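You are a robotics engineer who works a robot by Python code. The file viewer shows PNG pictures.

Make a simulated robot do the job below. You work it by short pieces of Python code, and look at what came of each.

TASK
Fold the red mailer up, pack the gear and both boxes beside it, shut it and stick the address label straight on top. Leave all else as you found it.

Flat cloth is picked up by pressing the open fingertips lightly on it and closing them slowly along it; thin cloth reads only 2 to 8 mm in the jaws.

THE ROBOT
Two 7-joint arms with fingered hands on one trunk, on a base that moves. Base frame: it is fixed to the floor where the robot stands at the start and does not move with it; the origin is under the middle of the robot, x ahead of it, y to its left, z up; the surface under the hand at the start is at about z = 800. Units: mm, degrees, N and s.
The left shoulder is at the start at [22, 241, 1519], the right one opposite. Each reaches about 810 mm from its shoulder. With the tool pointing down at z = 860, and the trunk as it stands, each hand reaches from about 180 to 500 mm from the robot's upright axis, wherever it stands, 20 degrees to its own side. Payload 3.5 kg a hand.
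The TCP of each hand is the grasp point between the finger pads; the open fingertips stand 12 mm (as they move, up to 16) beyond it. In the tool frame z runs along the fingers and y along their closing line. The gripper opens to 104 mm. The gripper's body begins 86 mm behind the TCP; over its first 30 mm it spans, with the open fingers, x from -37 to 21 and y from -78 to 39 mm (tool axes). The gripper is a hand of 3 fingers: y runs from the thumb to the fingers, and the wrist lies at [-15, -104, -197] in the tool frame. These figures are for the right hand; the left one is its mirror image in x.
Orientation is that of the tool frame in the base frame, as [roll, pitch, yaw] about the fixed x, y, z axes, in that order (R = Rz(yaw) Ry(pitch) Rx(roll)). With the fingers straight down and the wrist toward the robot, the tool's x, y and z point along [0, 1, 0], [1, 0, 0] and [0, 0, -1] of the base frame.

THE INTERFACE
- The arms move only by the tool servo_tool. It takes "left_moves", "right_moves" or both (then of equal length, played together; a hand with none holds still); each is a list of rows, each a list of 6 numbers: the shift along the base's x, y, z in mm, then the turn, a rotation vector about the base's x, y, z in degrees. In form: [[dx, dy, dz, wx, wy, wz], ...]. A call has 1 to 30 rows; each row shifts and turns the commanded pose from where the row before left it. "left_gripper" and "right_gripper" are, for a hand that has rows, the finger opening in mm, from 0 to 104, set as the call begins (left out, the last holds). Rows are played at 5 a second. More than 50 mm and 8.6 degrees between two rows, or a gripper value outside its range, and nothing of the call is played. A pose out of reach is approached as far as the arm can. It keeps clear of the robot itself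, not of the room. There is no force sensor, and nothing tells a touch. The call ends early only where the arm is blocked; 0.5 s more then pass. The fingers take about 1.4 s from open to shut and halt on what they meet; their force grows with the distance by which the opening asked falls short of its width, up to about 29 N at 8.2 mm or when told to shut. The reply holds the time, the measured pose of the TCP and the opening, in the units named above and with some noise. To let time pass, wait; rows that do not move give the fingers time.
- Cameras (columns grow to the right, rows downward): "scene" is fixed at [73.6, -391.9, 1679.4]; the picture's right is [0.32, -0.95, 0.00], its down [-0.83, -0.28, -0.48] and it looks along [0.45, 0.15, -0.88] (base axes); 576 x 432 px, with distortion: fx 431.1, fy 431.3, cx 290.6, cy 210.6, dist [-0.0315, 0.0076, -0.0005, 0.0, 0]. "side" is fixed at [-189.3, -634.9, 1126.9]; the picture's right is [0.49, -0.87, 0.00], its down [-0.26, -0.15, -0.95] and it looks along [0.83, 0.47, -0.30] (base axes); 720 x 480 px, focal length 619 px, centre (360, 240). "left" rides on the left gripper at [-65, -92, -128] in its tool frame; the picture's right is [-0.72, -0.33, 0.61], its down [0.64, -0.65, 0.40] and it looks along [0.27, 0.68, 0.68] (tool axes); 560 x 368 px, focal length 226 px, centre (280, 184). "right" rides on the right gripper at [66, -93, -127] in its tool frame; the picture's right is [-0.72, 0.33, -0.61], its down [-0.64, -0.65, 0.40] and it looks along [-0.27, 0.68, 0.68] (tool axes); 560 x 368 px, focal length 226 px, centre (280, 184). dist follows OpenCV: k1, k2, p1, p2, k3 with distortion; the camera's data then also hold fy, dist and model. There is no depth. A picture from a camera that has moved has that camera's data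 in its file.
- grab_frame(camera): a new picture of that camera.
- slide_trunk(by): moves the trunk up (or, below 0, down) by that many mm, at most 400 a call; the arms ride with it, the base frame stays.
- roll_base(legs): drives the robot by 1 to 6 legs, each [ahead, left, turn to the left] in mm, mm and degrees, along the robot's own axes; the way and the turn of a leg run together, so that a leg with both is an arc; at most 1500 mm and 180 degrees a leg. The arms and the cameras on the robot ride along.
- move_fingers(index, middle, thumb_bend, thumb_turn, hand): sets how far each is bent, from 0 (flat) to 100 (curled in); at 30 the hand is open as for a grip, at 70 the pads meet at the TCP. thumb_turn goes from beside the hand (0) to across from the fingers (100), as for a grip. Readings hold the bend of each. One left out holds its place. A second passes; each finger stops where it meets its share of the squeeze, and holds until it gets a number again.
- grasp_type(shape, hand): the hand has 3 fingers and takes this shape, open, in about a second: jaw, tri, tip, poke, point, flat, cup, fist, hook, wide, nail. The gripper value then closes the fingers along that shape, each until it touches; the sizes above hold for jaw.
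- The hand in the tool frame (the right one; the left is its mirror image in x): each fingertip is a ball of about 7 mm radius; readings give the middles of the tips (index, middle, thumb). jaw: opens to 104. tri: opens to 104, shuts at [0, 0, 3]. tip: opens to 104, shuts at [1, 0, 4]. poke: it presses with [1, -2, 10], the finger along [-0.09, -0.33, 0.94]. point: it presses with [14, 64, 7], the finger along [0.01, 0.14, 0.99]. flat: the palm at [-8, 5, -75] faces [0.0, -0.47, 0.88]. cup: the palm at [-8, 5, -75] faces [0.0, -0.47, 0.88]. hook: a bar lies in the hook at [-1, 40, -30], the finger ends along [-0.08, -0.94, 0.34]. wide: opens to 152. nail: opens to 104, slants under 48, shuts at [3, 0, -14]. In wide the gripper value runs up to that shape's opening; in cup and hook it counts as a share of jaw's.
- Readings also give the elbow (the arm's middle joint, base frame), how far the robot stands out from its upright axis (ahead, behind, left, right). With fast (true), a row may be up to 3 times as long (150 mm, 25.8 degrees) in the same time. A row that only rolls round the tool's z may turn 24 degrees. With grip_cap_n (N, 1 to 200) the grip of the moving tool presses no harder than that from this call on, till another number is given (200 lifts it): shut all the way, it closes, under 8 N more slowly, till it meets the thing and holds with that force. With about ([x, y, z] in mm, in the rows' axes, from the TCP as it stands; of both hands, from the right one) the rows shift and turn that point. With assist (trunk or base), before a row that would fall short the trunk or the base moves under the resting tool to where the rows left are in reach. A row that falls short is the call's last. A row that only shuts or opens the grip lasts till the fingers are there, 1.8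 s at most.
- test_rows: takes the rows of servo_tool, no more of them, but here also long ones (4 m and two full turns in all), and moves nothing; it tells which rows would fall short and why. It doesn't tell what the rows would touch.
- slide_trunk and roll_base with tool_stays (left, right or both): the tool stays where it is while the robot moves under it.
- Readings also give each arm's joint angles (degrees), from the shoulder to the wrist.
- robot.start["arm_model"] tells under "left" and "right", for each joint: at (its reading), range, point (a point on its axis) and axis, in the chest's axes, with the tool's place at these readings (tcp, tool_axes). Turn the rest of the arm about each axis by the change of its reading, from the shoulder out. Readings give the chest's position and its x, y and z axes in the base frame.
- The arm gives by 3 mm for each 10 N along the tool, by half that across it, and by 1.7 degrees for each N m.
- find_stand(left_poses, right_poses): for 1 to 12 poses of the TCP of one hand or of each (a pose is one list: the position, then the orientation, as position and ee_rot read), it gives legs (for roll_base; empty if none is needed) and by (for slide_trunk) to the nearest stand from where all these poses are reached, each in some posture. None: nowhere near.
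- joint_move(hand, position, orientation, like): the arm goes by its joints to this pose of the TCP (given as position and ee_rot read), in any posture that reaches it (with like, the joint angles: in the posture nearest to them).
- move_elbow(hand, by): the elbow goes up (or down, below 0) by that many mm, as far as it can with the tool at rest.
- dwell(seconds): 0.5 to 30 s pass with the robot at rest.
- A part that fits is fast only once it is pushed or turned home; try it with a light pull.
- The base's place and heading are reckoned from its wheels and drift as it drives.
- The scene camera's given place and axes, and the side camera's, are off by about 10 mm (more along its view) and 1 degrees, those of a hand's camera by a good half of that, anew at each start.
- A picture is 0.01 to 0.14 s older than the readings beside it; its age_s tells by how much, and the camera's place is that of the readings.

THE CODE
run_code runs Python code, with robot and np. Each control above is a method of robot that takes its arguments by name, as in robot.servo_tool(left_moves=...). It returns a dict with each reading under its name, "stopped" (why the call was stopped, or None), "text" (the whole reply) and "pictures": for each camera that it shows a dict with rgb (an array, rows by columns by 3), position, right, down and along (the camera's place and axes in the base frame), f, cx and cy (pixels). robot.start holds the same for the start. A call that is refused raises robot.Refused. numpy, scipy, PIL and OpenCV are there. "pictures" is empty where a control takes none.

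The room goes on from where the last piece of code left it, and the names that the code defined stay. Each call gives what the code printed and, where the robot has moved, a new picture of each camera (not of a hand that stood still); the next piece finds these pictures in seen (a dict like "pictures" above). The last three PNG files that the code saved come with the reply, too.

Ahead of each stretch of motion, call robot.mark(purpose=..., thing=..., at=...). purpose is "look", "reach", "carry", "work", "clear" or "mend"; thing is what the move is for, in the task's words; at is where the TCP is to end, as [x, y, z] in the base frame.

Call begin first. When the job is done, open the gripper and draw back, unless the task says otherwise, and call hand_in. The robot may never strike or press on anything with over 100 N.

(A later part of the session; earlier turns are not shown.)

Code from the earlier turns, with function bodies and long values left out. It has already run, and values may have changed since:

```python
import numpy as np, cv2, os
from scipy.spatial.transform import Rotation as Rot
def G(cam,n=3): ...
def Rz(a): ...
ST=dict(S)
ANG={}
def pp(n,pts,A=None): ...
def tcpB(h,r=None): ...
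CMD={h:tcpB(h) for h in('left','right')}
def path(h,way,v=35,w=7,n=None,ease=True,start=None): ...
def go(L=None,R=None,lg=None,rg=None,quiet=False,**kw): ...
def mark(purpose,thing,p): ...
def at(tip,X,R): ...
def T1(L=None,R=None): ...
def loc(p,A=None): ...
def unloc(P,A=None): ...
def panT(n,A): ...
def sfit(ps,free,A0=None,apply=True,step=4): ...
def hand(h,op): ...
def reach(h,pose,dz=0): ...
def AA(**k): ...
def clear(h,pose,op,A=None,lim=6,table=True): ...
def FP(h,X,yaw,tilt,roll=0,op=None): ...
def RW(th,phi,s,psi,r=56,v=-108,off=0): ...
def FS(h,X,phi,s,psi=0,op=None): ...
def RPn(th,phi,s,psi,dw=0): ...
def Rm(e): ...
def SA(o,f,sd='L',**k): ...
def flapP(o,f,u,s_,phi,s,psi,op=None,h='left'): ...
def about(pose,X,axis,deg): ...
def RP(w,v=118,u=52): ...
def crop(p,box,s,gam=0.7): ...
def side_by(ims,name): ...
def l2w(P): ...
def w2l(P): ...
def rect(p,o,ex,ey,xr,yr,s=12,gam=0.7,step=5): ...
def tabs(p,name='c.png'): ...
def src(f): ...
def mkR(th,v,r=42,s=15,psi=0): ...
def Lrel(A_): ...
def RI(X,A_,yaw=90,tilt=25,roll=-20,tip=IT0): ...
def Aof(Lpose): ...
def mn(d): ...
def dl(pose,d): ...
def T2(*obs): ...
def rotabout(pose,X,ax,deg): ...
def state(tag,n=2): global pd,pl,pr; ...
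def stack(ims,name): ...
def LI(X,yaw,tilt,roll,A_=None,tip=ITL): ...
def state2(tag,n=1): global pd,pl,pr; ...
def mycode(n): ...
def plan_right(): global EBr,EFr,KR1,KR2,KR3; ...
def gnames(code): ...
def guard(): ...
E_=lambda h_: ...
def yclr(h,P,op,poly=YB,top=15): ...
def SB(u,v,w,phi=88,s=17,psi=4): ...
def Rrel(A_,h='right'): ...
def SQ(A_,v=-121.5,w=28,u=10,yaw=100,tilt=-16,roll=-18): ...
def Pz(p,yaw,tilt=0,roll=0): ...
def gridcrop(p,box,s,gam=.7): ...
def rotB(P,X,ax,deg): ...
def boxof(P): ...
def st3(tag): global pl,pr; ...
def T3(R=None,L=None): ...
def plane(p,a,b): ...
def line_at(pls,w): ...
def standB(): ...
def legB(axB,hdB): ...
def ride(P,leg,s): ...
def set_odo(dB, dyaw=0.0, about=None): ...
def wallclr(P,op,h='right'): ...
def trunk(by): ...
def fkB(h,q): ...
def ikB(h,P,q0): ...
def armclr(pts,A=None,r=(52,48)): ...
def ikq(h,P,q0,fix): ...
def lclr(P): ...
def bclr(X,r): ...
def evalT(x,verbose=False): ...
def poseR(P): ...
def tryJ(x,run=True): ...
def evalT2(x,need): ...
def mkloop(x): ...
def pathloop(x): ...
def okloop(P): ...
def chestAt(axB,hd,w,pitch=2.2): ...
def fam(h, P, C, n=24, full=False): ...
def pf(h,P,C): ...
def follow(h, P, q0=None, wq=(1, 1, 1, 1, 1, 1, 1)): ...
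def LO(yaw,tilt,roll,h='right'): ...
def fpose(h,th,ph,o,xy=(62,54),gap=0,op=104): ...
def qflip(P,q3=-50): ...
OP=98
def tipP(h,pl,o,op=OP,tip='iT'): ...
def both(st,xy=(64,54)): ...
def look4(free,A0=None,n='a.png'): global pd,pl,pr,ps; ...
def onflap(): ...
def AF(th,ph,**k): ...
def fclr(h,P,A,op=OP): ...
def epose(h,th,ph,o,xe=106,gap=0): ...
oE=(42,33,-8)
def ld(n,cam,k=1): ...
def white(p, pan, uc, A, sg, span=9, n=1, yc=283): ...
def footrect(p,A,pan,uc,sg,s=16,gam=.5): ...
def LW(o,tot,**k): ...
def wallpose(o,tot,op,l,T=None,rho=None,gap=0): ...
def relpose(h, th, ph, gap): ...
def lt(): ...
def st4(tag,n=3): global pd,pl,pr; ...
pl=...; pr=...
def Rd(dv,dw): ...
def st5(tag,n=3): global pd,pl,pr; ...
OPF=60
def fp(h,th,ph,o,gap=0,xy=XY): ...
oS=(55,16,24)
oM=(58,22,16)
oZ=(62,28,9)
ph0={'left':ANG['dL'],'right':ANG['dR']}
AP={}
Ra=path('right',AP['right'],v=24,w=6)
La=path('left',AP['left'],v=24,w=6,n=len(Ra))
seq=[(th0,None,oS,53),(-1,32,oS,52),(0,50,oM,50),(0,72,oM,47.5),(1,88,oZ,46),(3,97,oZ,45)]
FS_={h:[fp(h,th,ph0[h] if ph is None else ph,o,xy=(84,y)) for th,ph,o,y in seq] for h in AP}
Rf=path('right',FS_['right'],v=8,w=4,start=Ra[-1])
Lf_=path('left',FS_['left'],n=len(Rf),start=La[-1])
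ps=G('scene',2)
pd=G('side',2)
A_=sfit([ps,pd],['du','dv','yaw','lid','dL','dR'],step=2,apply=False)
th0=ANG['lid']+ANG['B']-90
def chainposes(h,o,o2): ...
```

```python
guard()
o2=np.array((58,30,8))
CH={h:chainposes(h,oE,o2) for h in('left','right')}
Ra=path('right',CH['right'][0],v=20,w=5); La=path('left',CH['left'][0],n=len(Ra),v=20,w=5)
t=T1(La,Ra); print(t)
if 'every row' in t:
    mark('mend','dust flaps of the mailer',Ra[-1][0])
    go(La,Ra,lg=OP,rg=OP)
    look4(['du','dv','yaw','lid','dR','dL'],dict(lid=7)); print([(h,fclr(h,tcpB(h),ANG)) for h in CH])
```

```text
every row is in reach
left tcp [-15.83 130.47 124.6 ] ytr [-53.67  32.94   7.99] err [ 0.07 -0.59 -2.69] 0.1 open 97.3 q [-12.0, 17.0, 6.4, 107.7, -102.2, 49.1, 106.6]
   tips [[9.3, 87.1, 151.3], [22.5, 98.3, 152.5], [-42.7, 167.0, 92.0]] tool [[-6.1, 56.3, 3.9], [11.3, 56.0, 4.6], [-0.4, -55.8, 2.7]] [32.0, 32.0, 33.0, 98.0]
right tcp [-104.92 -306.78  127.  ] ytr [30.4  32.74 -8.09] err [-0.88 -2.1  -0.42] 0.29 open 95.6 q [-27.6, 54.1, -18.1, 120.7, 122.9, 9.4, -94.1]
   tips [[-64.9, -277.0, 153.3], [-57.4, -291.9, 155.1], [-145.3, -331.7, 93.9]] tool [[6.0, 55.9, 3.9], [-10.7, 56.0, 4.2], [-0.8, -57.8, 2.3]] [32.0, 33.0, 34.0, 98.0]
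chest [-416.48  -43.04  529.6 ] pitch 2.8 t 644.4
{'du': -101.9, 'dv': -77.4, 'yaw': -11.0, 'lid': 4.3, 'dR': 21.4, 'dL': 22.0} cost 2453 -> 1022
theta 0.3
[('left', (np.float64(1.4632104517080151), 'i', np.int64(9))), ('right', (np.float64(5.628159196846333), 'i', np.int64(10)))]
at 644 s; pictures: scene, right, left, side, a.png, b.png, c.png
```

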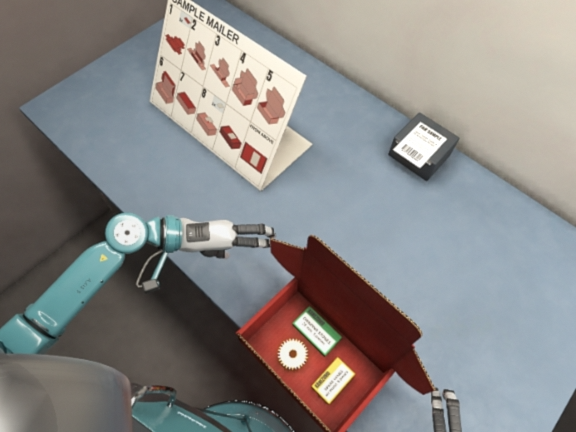

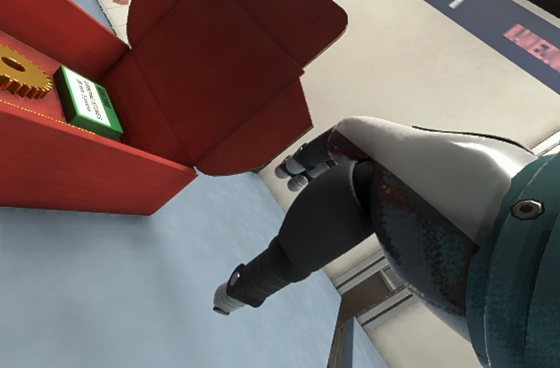

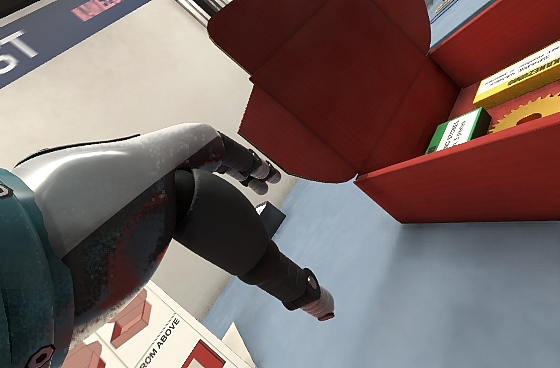

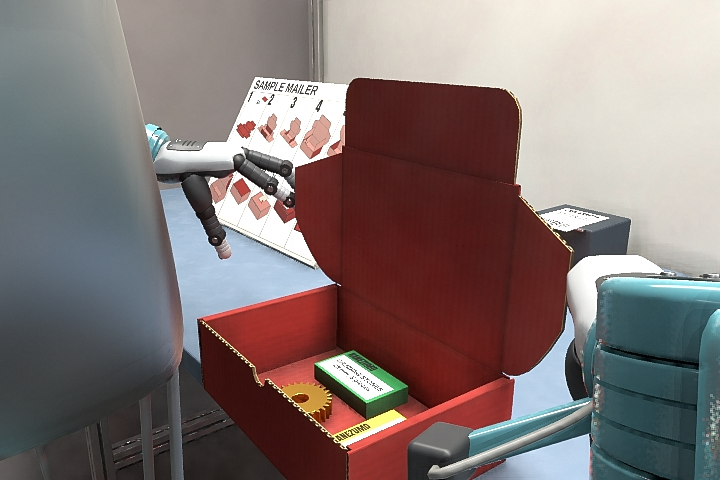

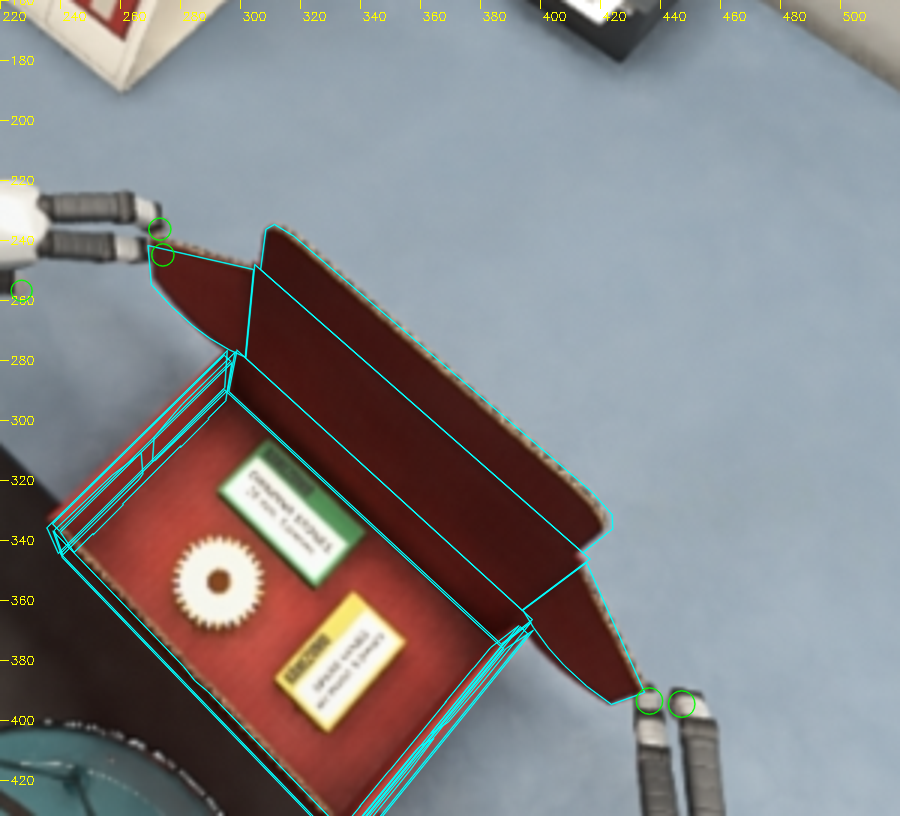

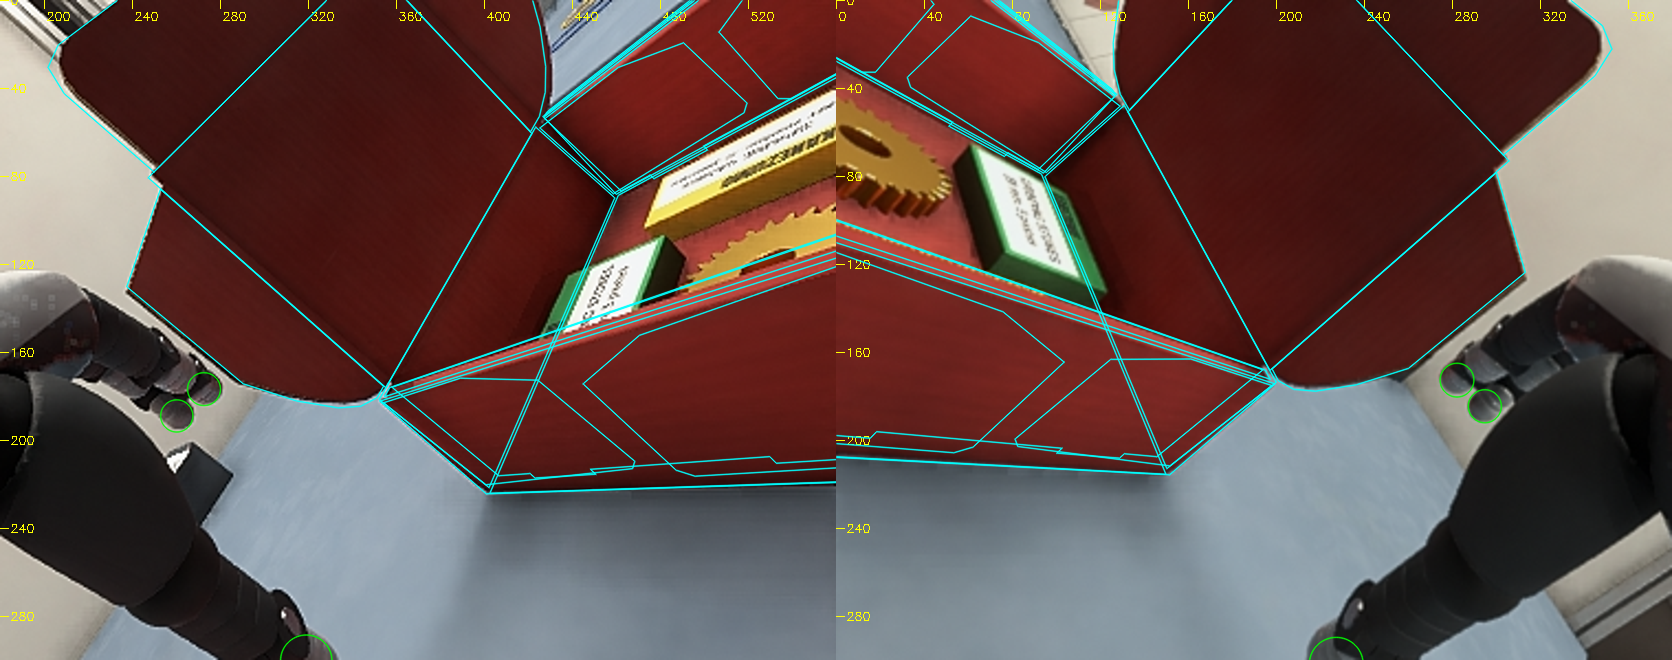

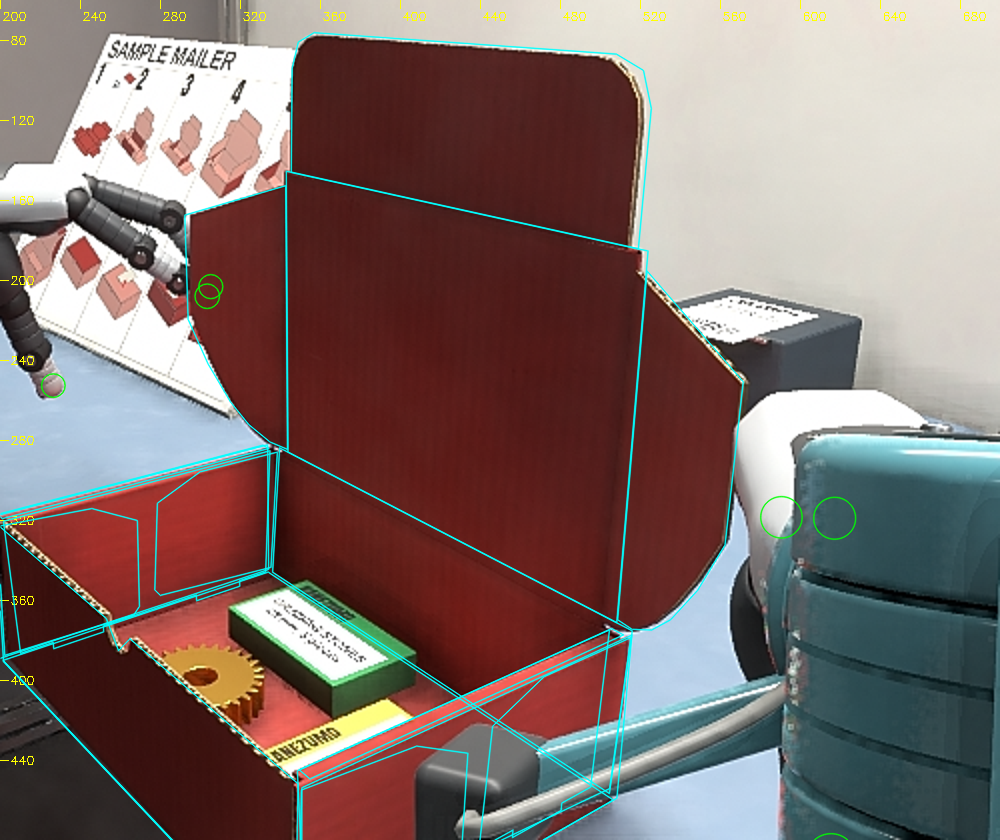

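```python
guard()
EC={h:CMD[h][0]-tcpB(h)[0] for h in CMD}
def ec(h,P): return (P[0]+EC[h]*.8,P[1])
S_={h:[ec(h,epose(h,th,ph,oE,gap=g)[0]) for th,ph,g in[(0,22,0),(0,30,-.5),(-1,45,-.5),(-1,65,-.5)]] for h in CMD}
Ra=path('right',S_['right'],v=6.5); La=path('left',S_['left'],n=len(Ra),v=6.5); print(len(Ra))
mark('work','dust flaps of the mailer',Ra[-1][0])
go(La,Ra,quiet=True)
look4(['du','dv','yaw','lid','dR','dL'],dict(lid=3,dR=65,dL=65)); onflap(); print([(h,fclr(h,tcpB(h),ANG)) for h in CH],ST['right_joint angles'])
```

```text
11
{'du': -101.6, 'dv': -76.2, 'yaw': -11.0, 'lid': 3.3, 'dR': 67.5, 'dL': 59.6} cost 1950 -> 1384
theta -0.7
left index on flap x,y,n 78.8 56.2 -7.8 local [ 42.3 151.6 155.2] err [-0.4  2.4 -2. ]
right index on flap x,y,n 80.0 50.2 -14.4 local [  45.8 -149.   156.3] err [ 0.1 -0.9 -0.1]
[('left', (np.float64(-4.716770453111024), 'i', np.int64(9))), ('right', (np.float64(3.1929777013187266), 'i', np.int64(8)))] [-25.8, 52.7, -26.7, 125.5, 126.3, 16.8, -102.3]
at 647 s; pictures: scene, right, left, side, a.png, b.png, c.png
```

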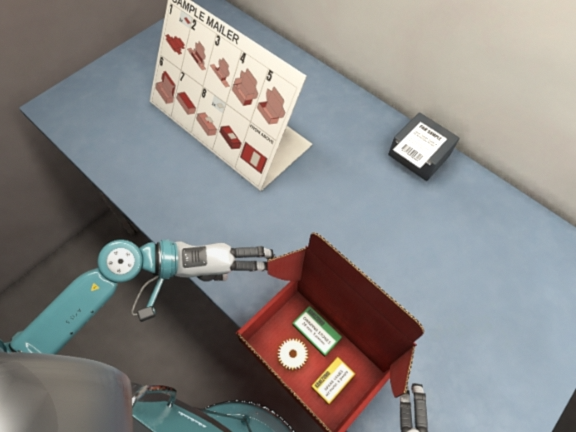

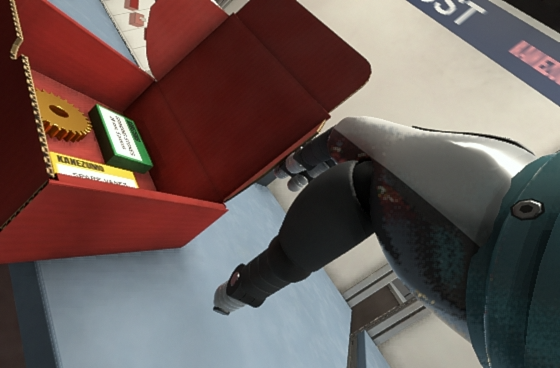

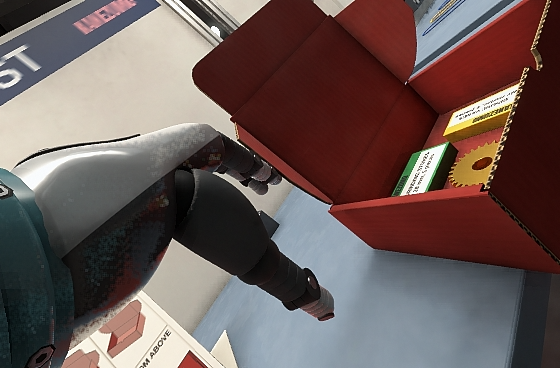

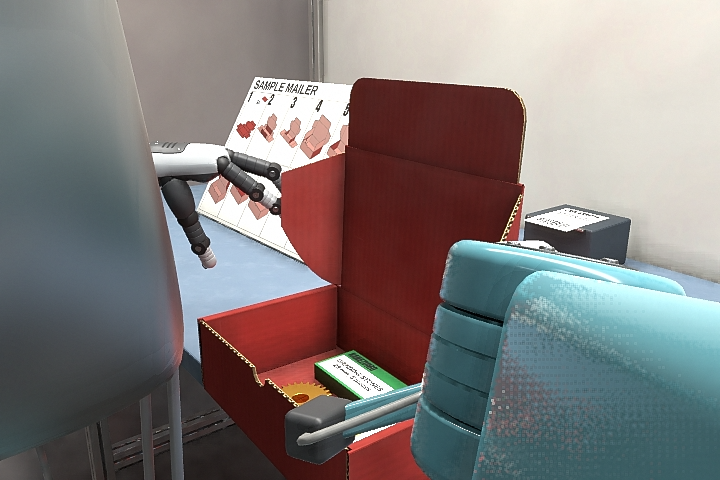

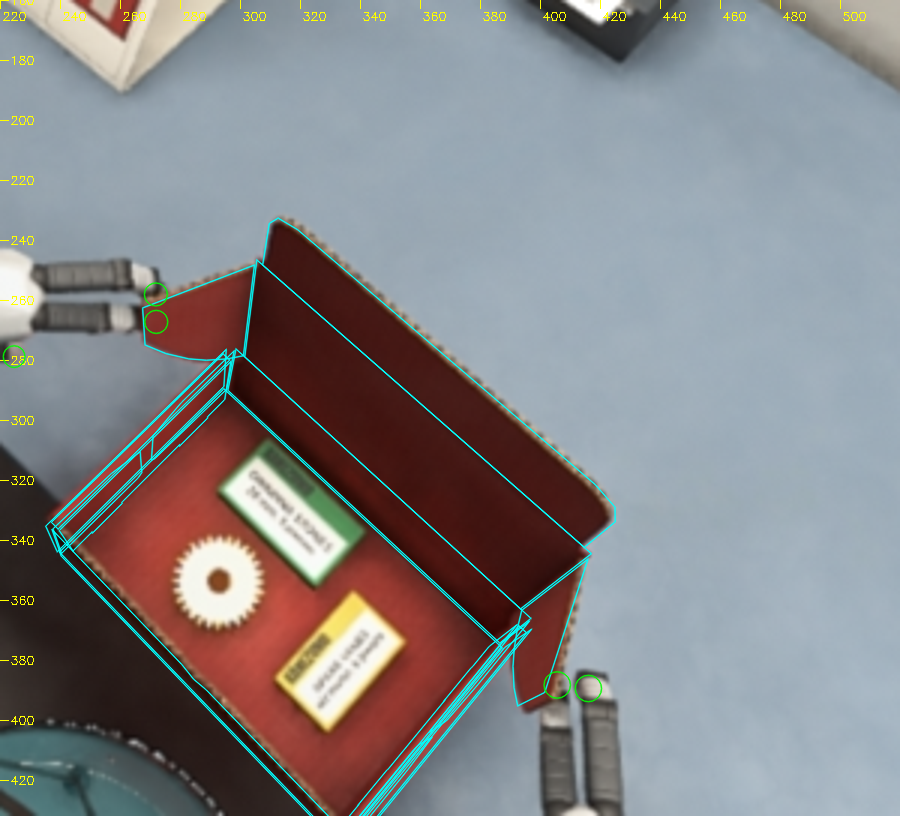

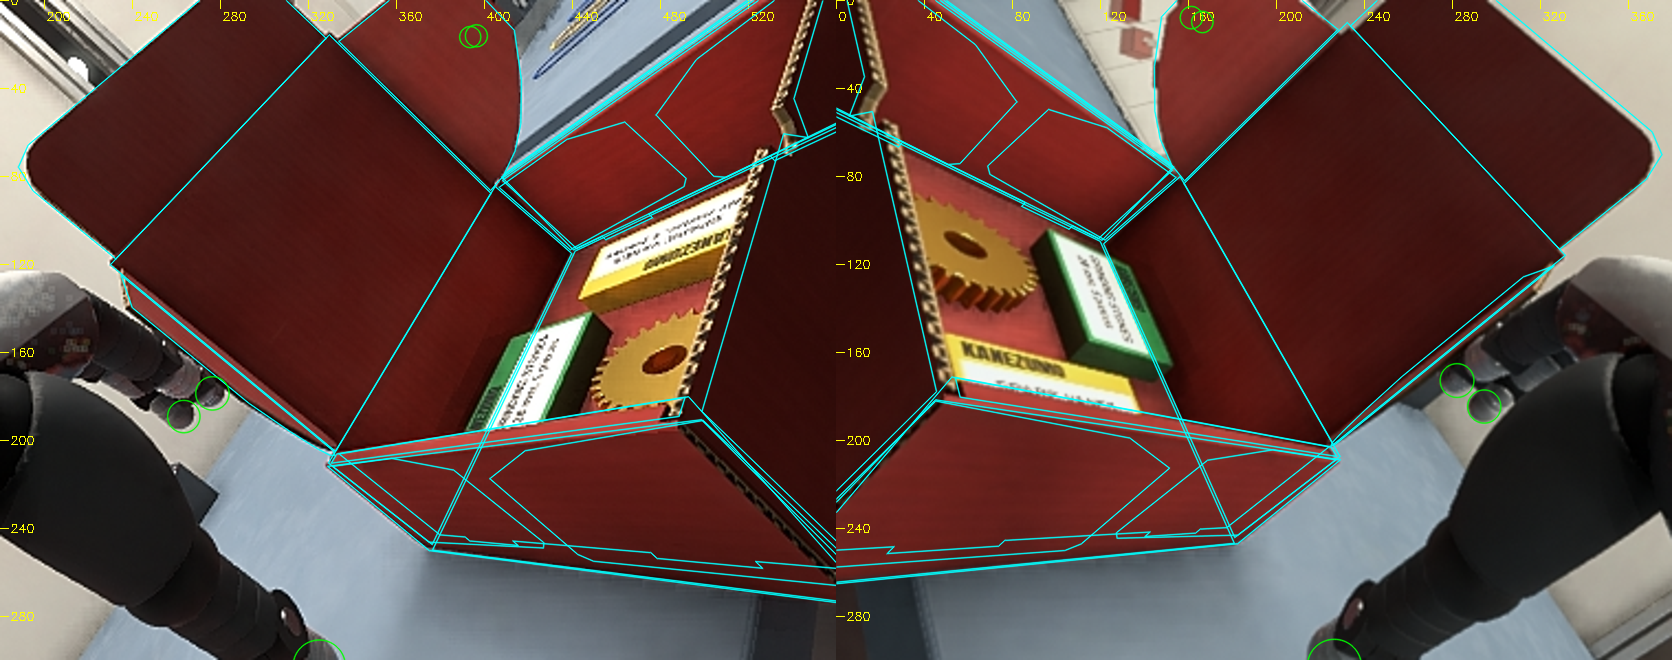

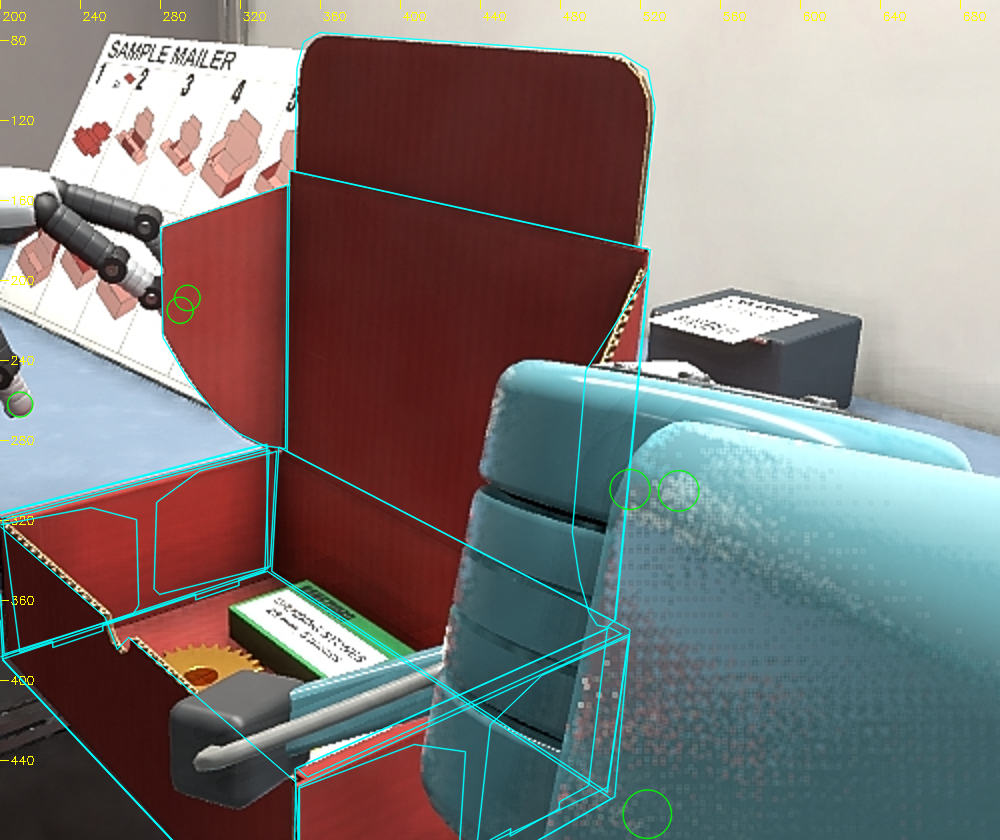

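```python
guard()
ANG.update(dv=-76.8)
EC={h:CMD[h][0]-tcpB(h)[0] for h in CMD}
S_={h:[ec(h,epose(h,th,ph,oE,gap=g)[0]) for th,ph,g in[(-1,80,-1),(1,98,-1)]] for h in CMD}
Ra=path('right',S_['right'],v=7); La=path('left',S_['left'],n=len(Ra),v=7); print(len(Ra))
mark('work','dust flaps of the mailer',Ra[-1][0])
go(La,Ra,quiet=True)
look4(['du','dv','yaw','lid','dR','dL'],dict(lid=5,dR=97,dL=97)); onflap(); print(ST['right_joint angles'])
```

```text
6
{'du': -101.0, 'dv': -76.5, 'yaw': -11.8, 'lid': 4.6, 'dR': 98.8, 'dL': 98.6} cost 2637 -> 2341
theta 0.6
left index on flap x,y,n 82.7 50.3 -4.3 local [ 33.9 113.3 158. ] err [-1.3  0.  -1.4]
right index on flap x,y,n 79.8 48.9 -9.0 local [  34.6 -117.8  155.1] err [-1.3 -1.8  1. ]
[-21.7, 50.0, -34.5, 126.7, 127.9, 22.3, -107.7]
at 649 s; pictures: scene, right, left, side, a.png, b.png, c.png
```

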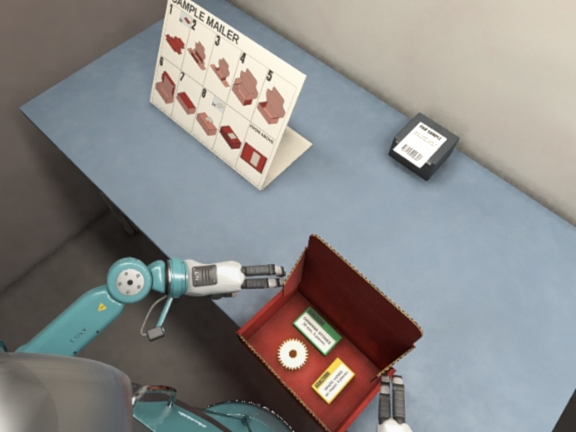

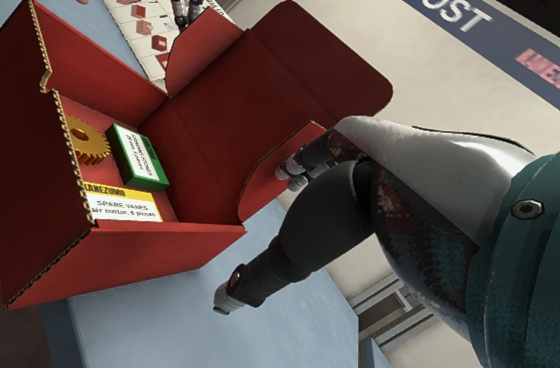

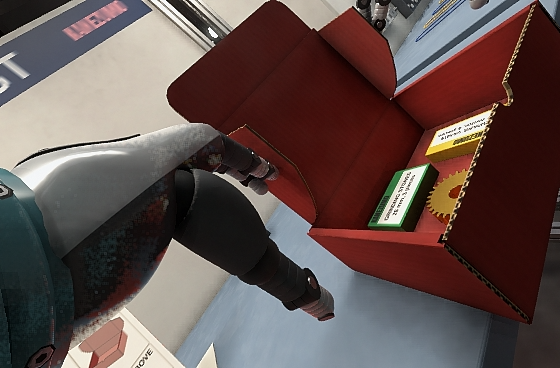

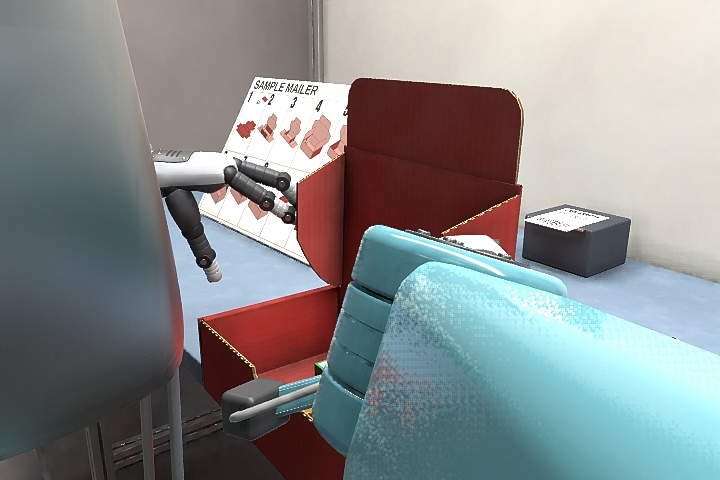

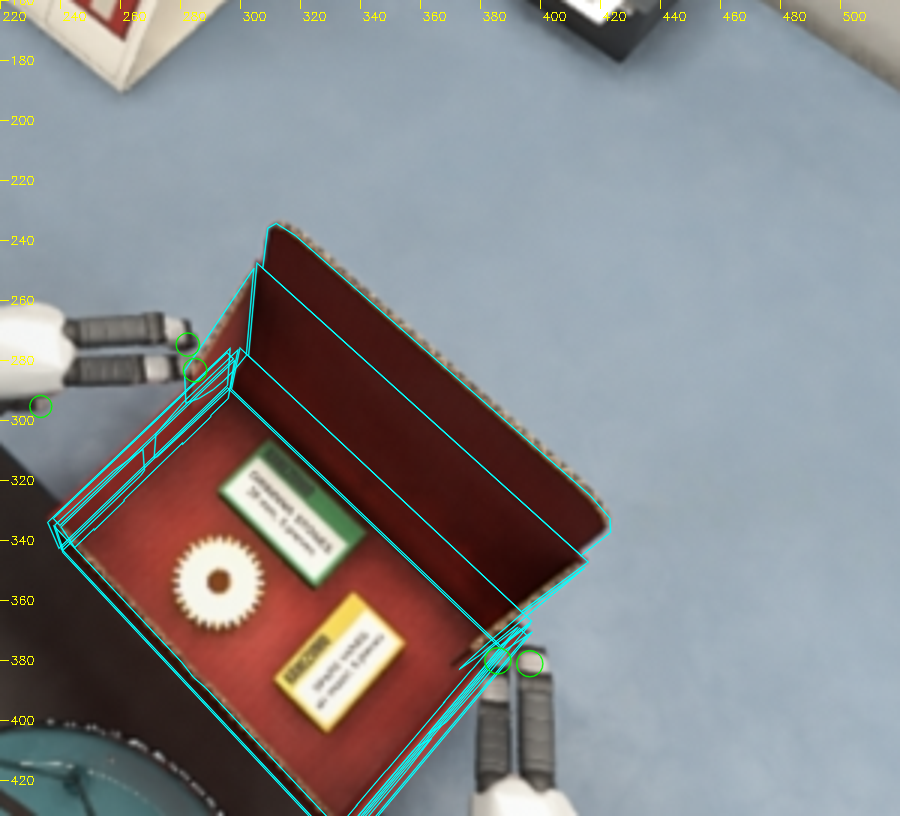

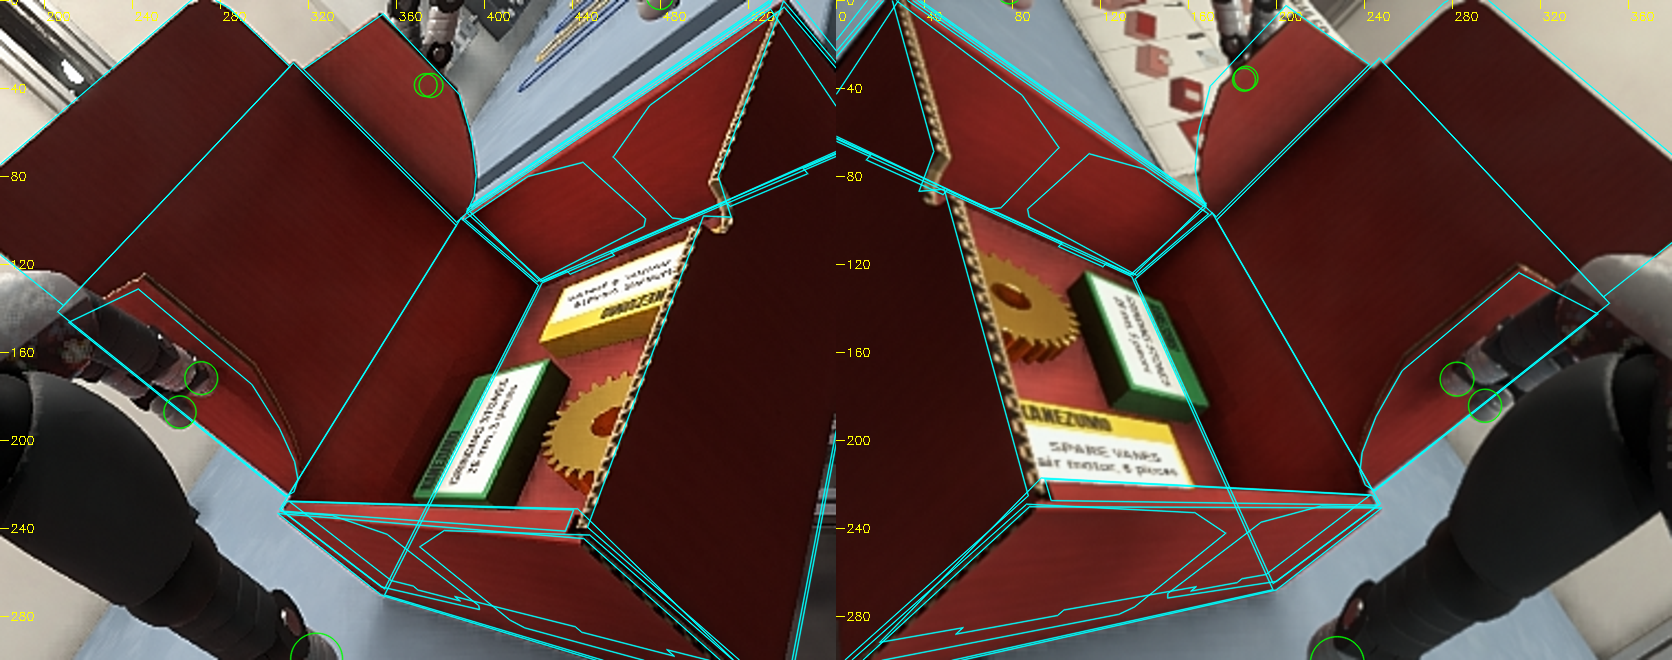

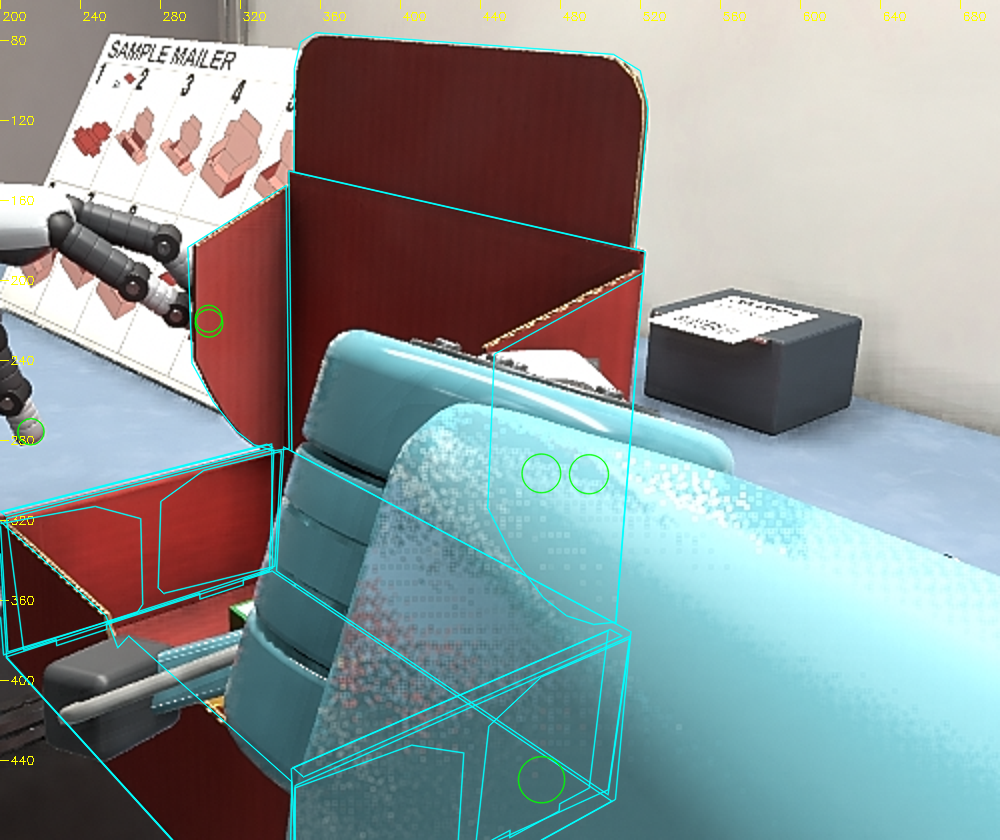

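```python
guard()
ANG.update(yaw=-11.5)
HX=pp('B',[[155,0,1]])[0]; AXV=Rz(ANG['yaw'])@np.array([0,1.,0]); print(unloc(HX))
IT={h:hand(h,OP)['iT'][0,:3] for h in CMD}; T0={h:CMD[h][0]+CMD[h][1]@IT[h] for h in CMD}; thA=0.6
def drawP(h,th,f,out=0):
    X=HX+Rot.from_rotvec(-AXV*np.radians(th-thA)).as_matrix()@(T0[h]-HX)+AXV*out*(1 if h=='left' else -1)
    o=np.array(oE)+(o2-np.array(oE))*f
    return at(IT[h],X,LO(*o,h))
D_={h:[drawP(h,th,f,out) for th,f,out in[(10,0.05,0),(20,.3,0),(30,.6,.5)]] for h in CMD}
Ra=path('right',D_['right'],v=8,w=2.5); La=path('left',D_['left'],n=len(Ra),v=8,w=2.5); print(len(Ra),[q[[2,4,5]].round(0).tolist() for q,e in follow('right',Ra)[::2]])
t=T1(La,Ra); print(t)
if 'every row' in t:
    mark('work','lid of the mailer',Ra[-1][0])
    go(La,Ra,quiet=True)
    look4(['du','dv','yaw','lid','B'],dict(lid=34,dR=99,dL=99)); onflap(); print(ST['right_joint angles'])
```

```text
[85.27 -0.   75.81]
10 [[-35.0, 127.0, 22.0], [-33.0, 125.0, 19.0], [-31.0, 125.0, 12.0], [-30.0, 125.0, 5.0], [-29.0, 126.0, -1.0]]
every row is in reach
{'du': -124.9, 'dv': -71.1, 'yaw': -11.5, 'lid': 7.0, 'B': 78.8} cost 21781 -> 4295
theta -4.2
left index on flap x,y,n 34.8 74.3 -11.8 local [ 21.9 116.5 114.9] err [-1.1 -0.8 -1.2]
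right index on flap x,y,n 38.9 70.2 -13.1 local [  26.1 -118.4  118.6] err [-1.1 -1.4 -0.4]
[-23.2, 51.0, -27.4, 116.8, 123.4, -4.1, -96.5]
at 652 s; pictures: scene, right, left, side, a.png, b.png, c.png
```

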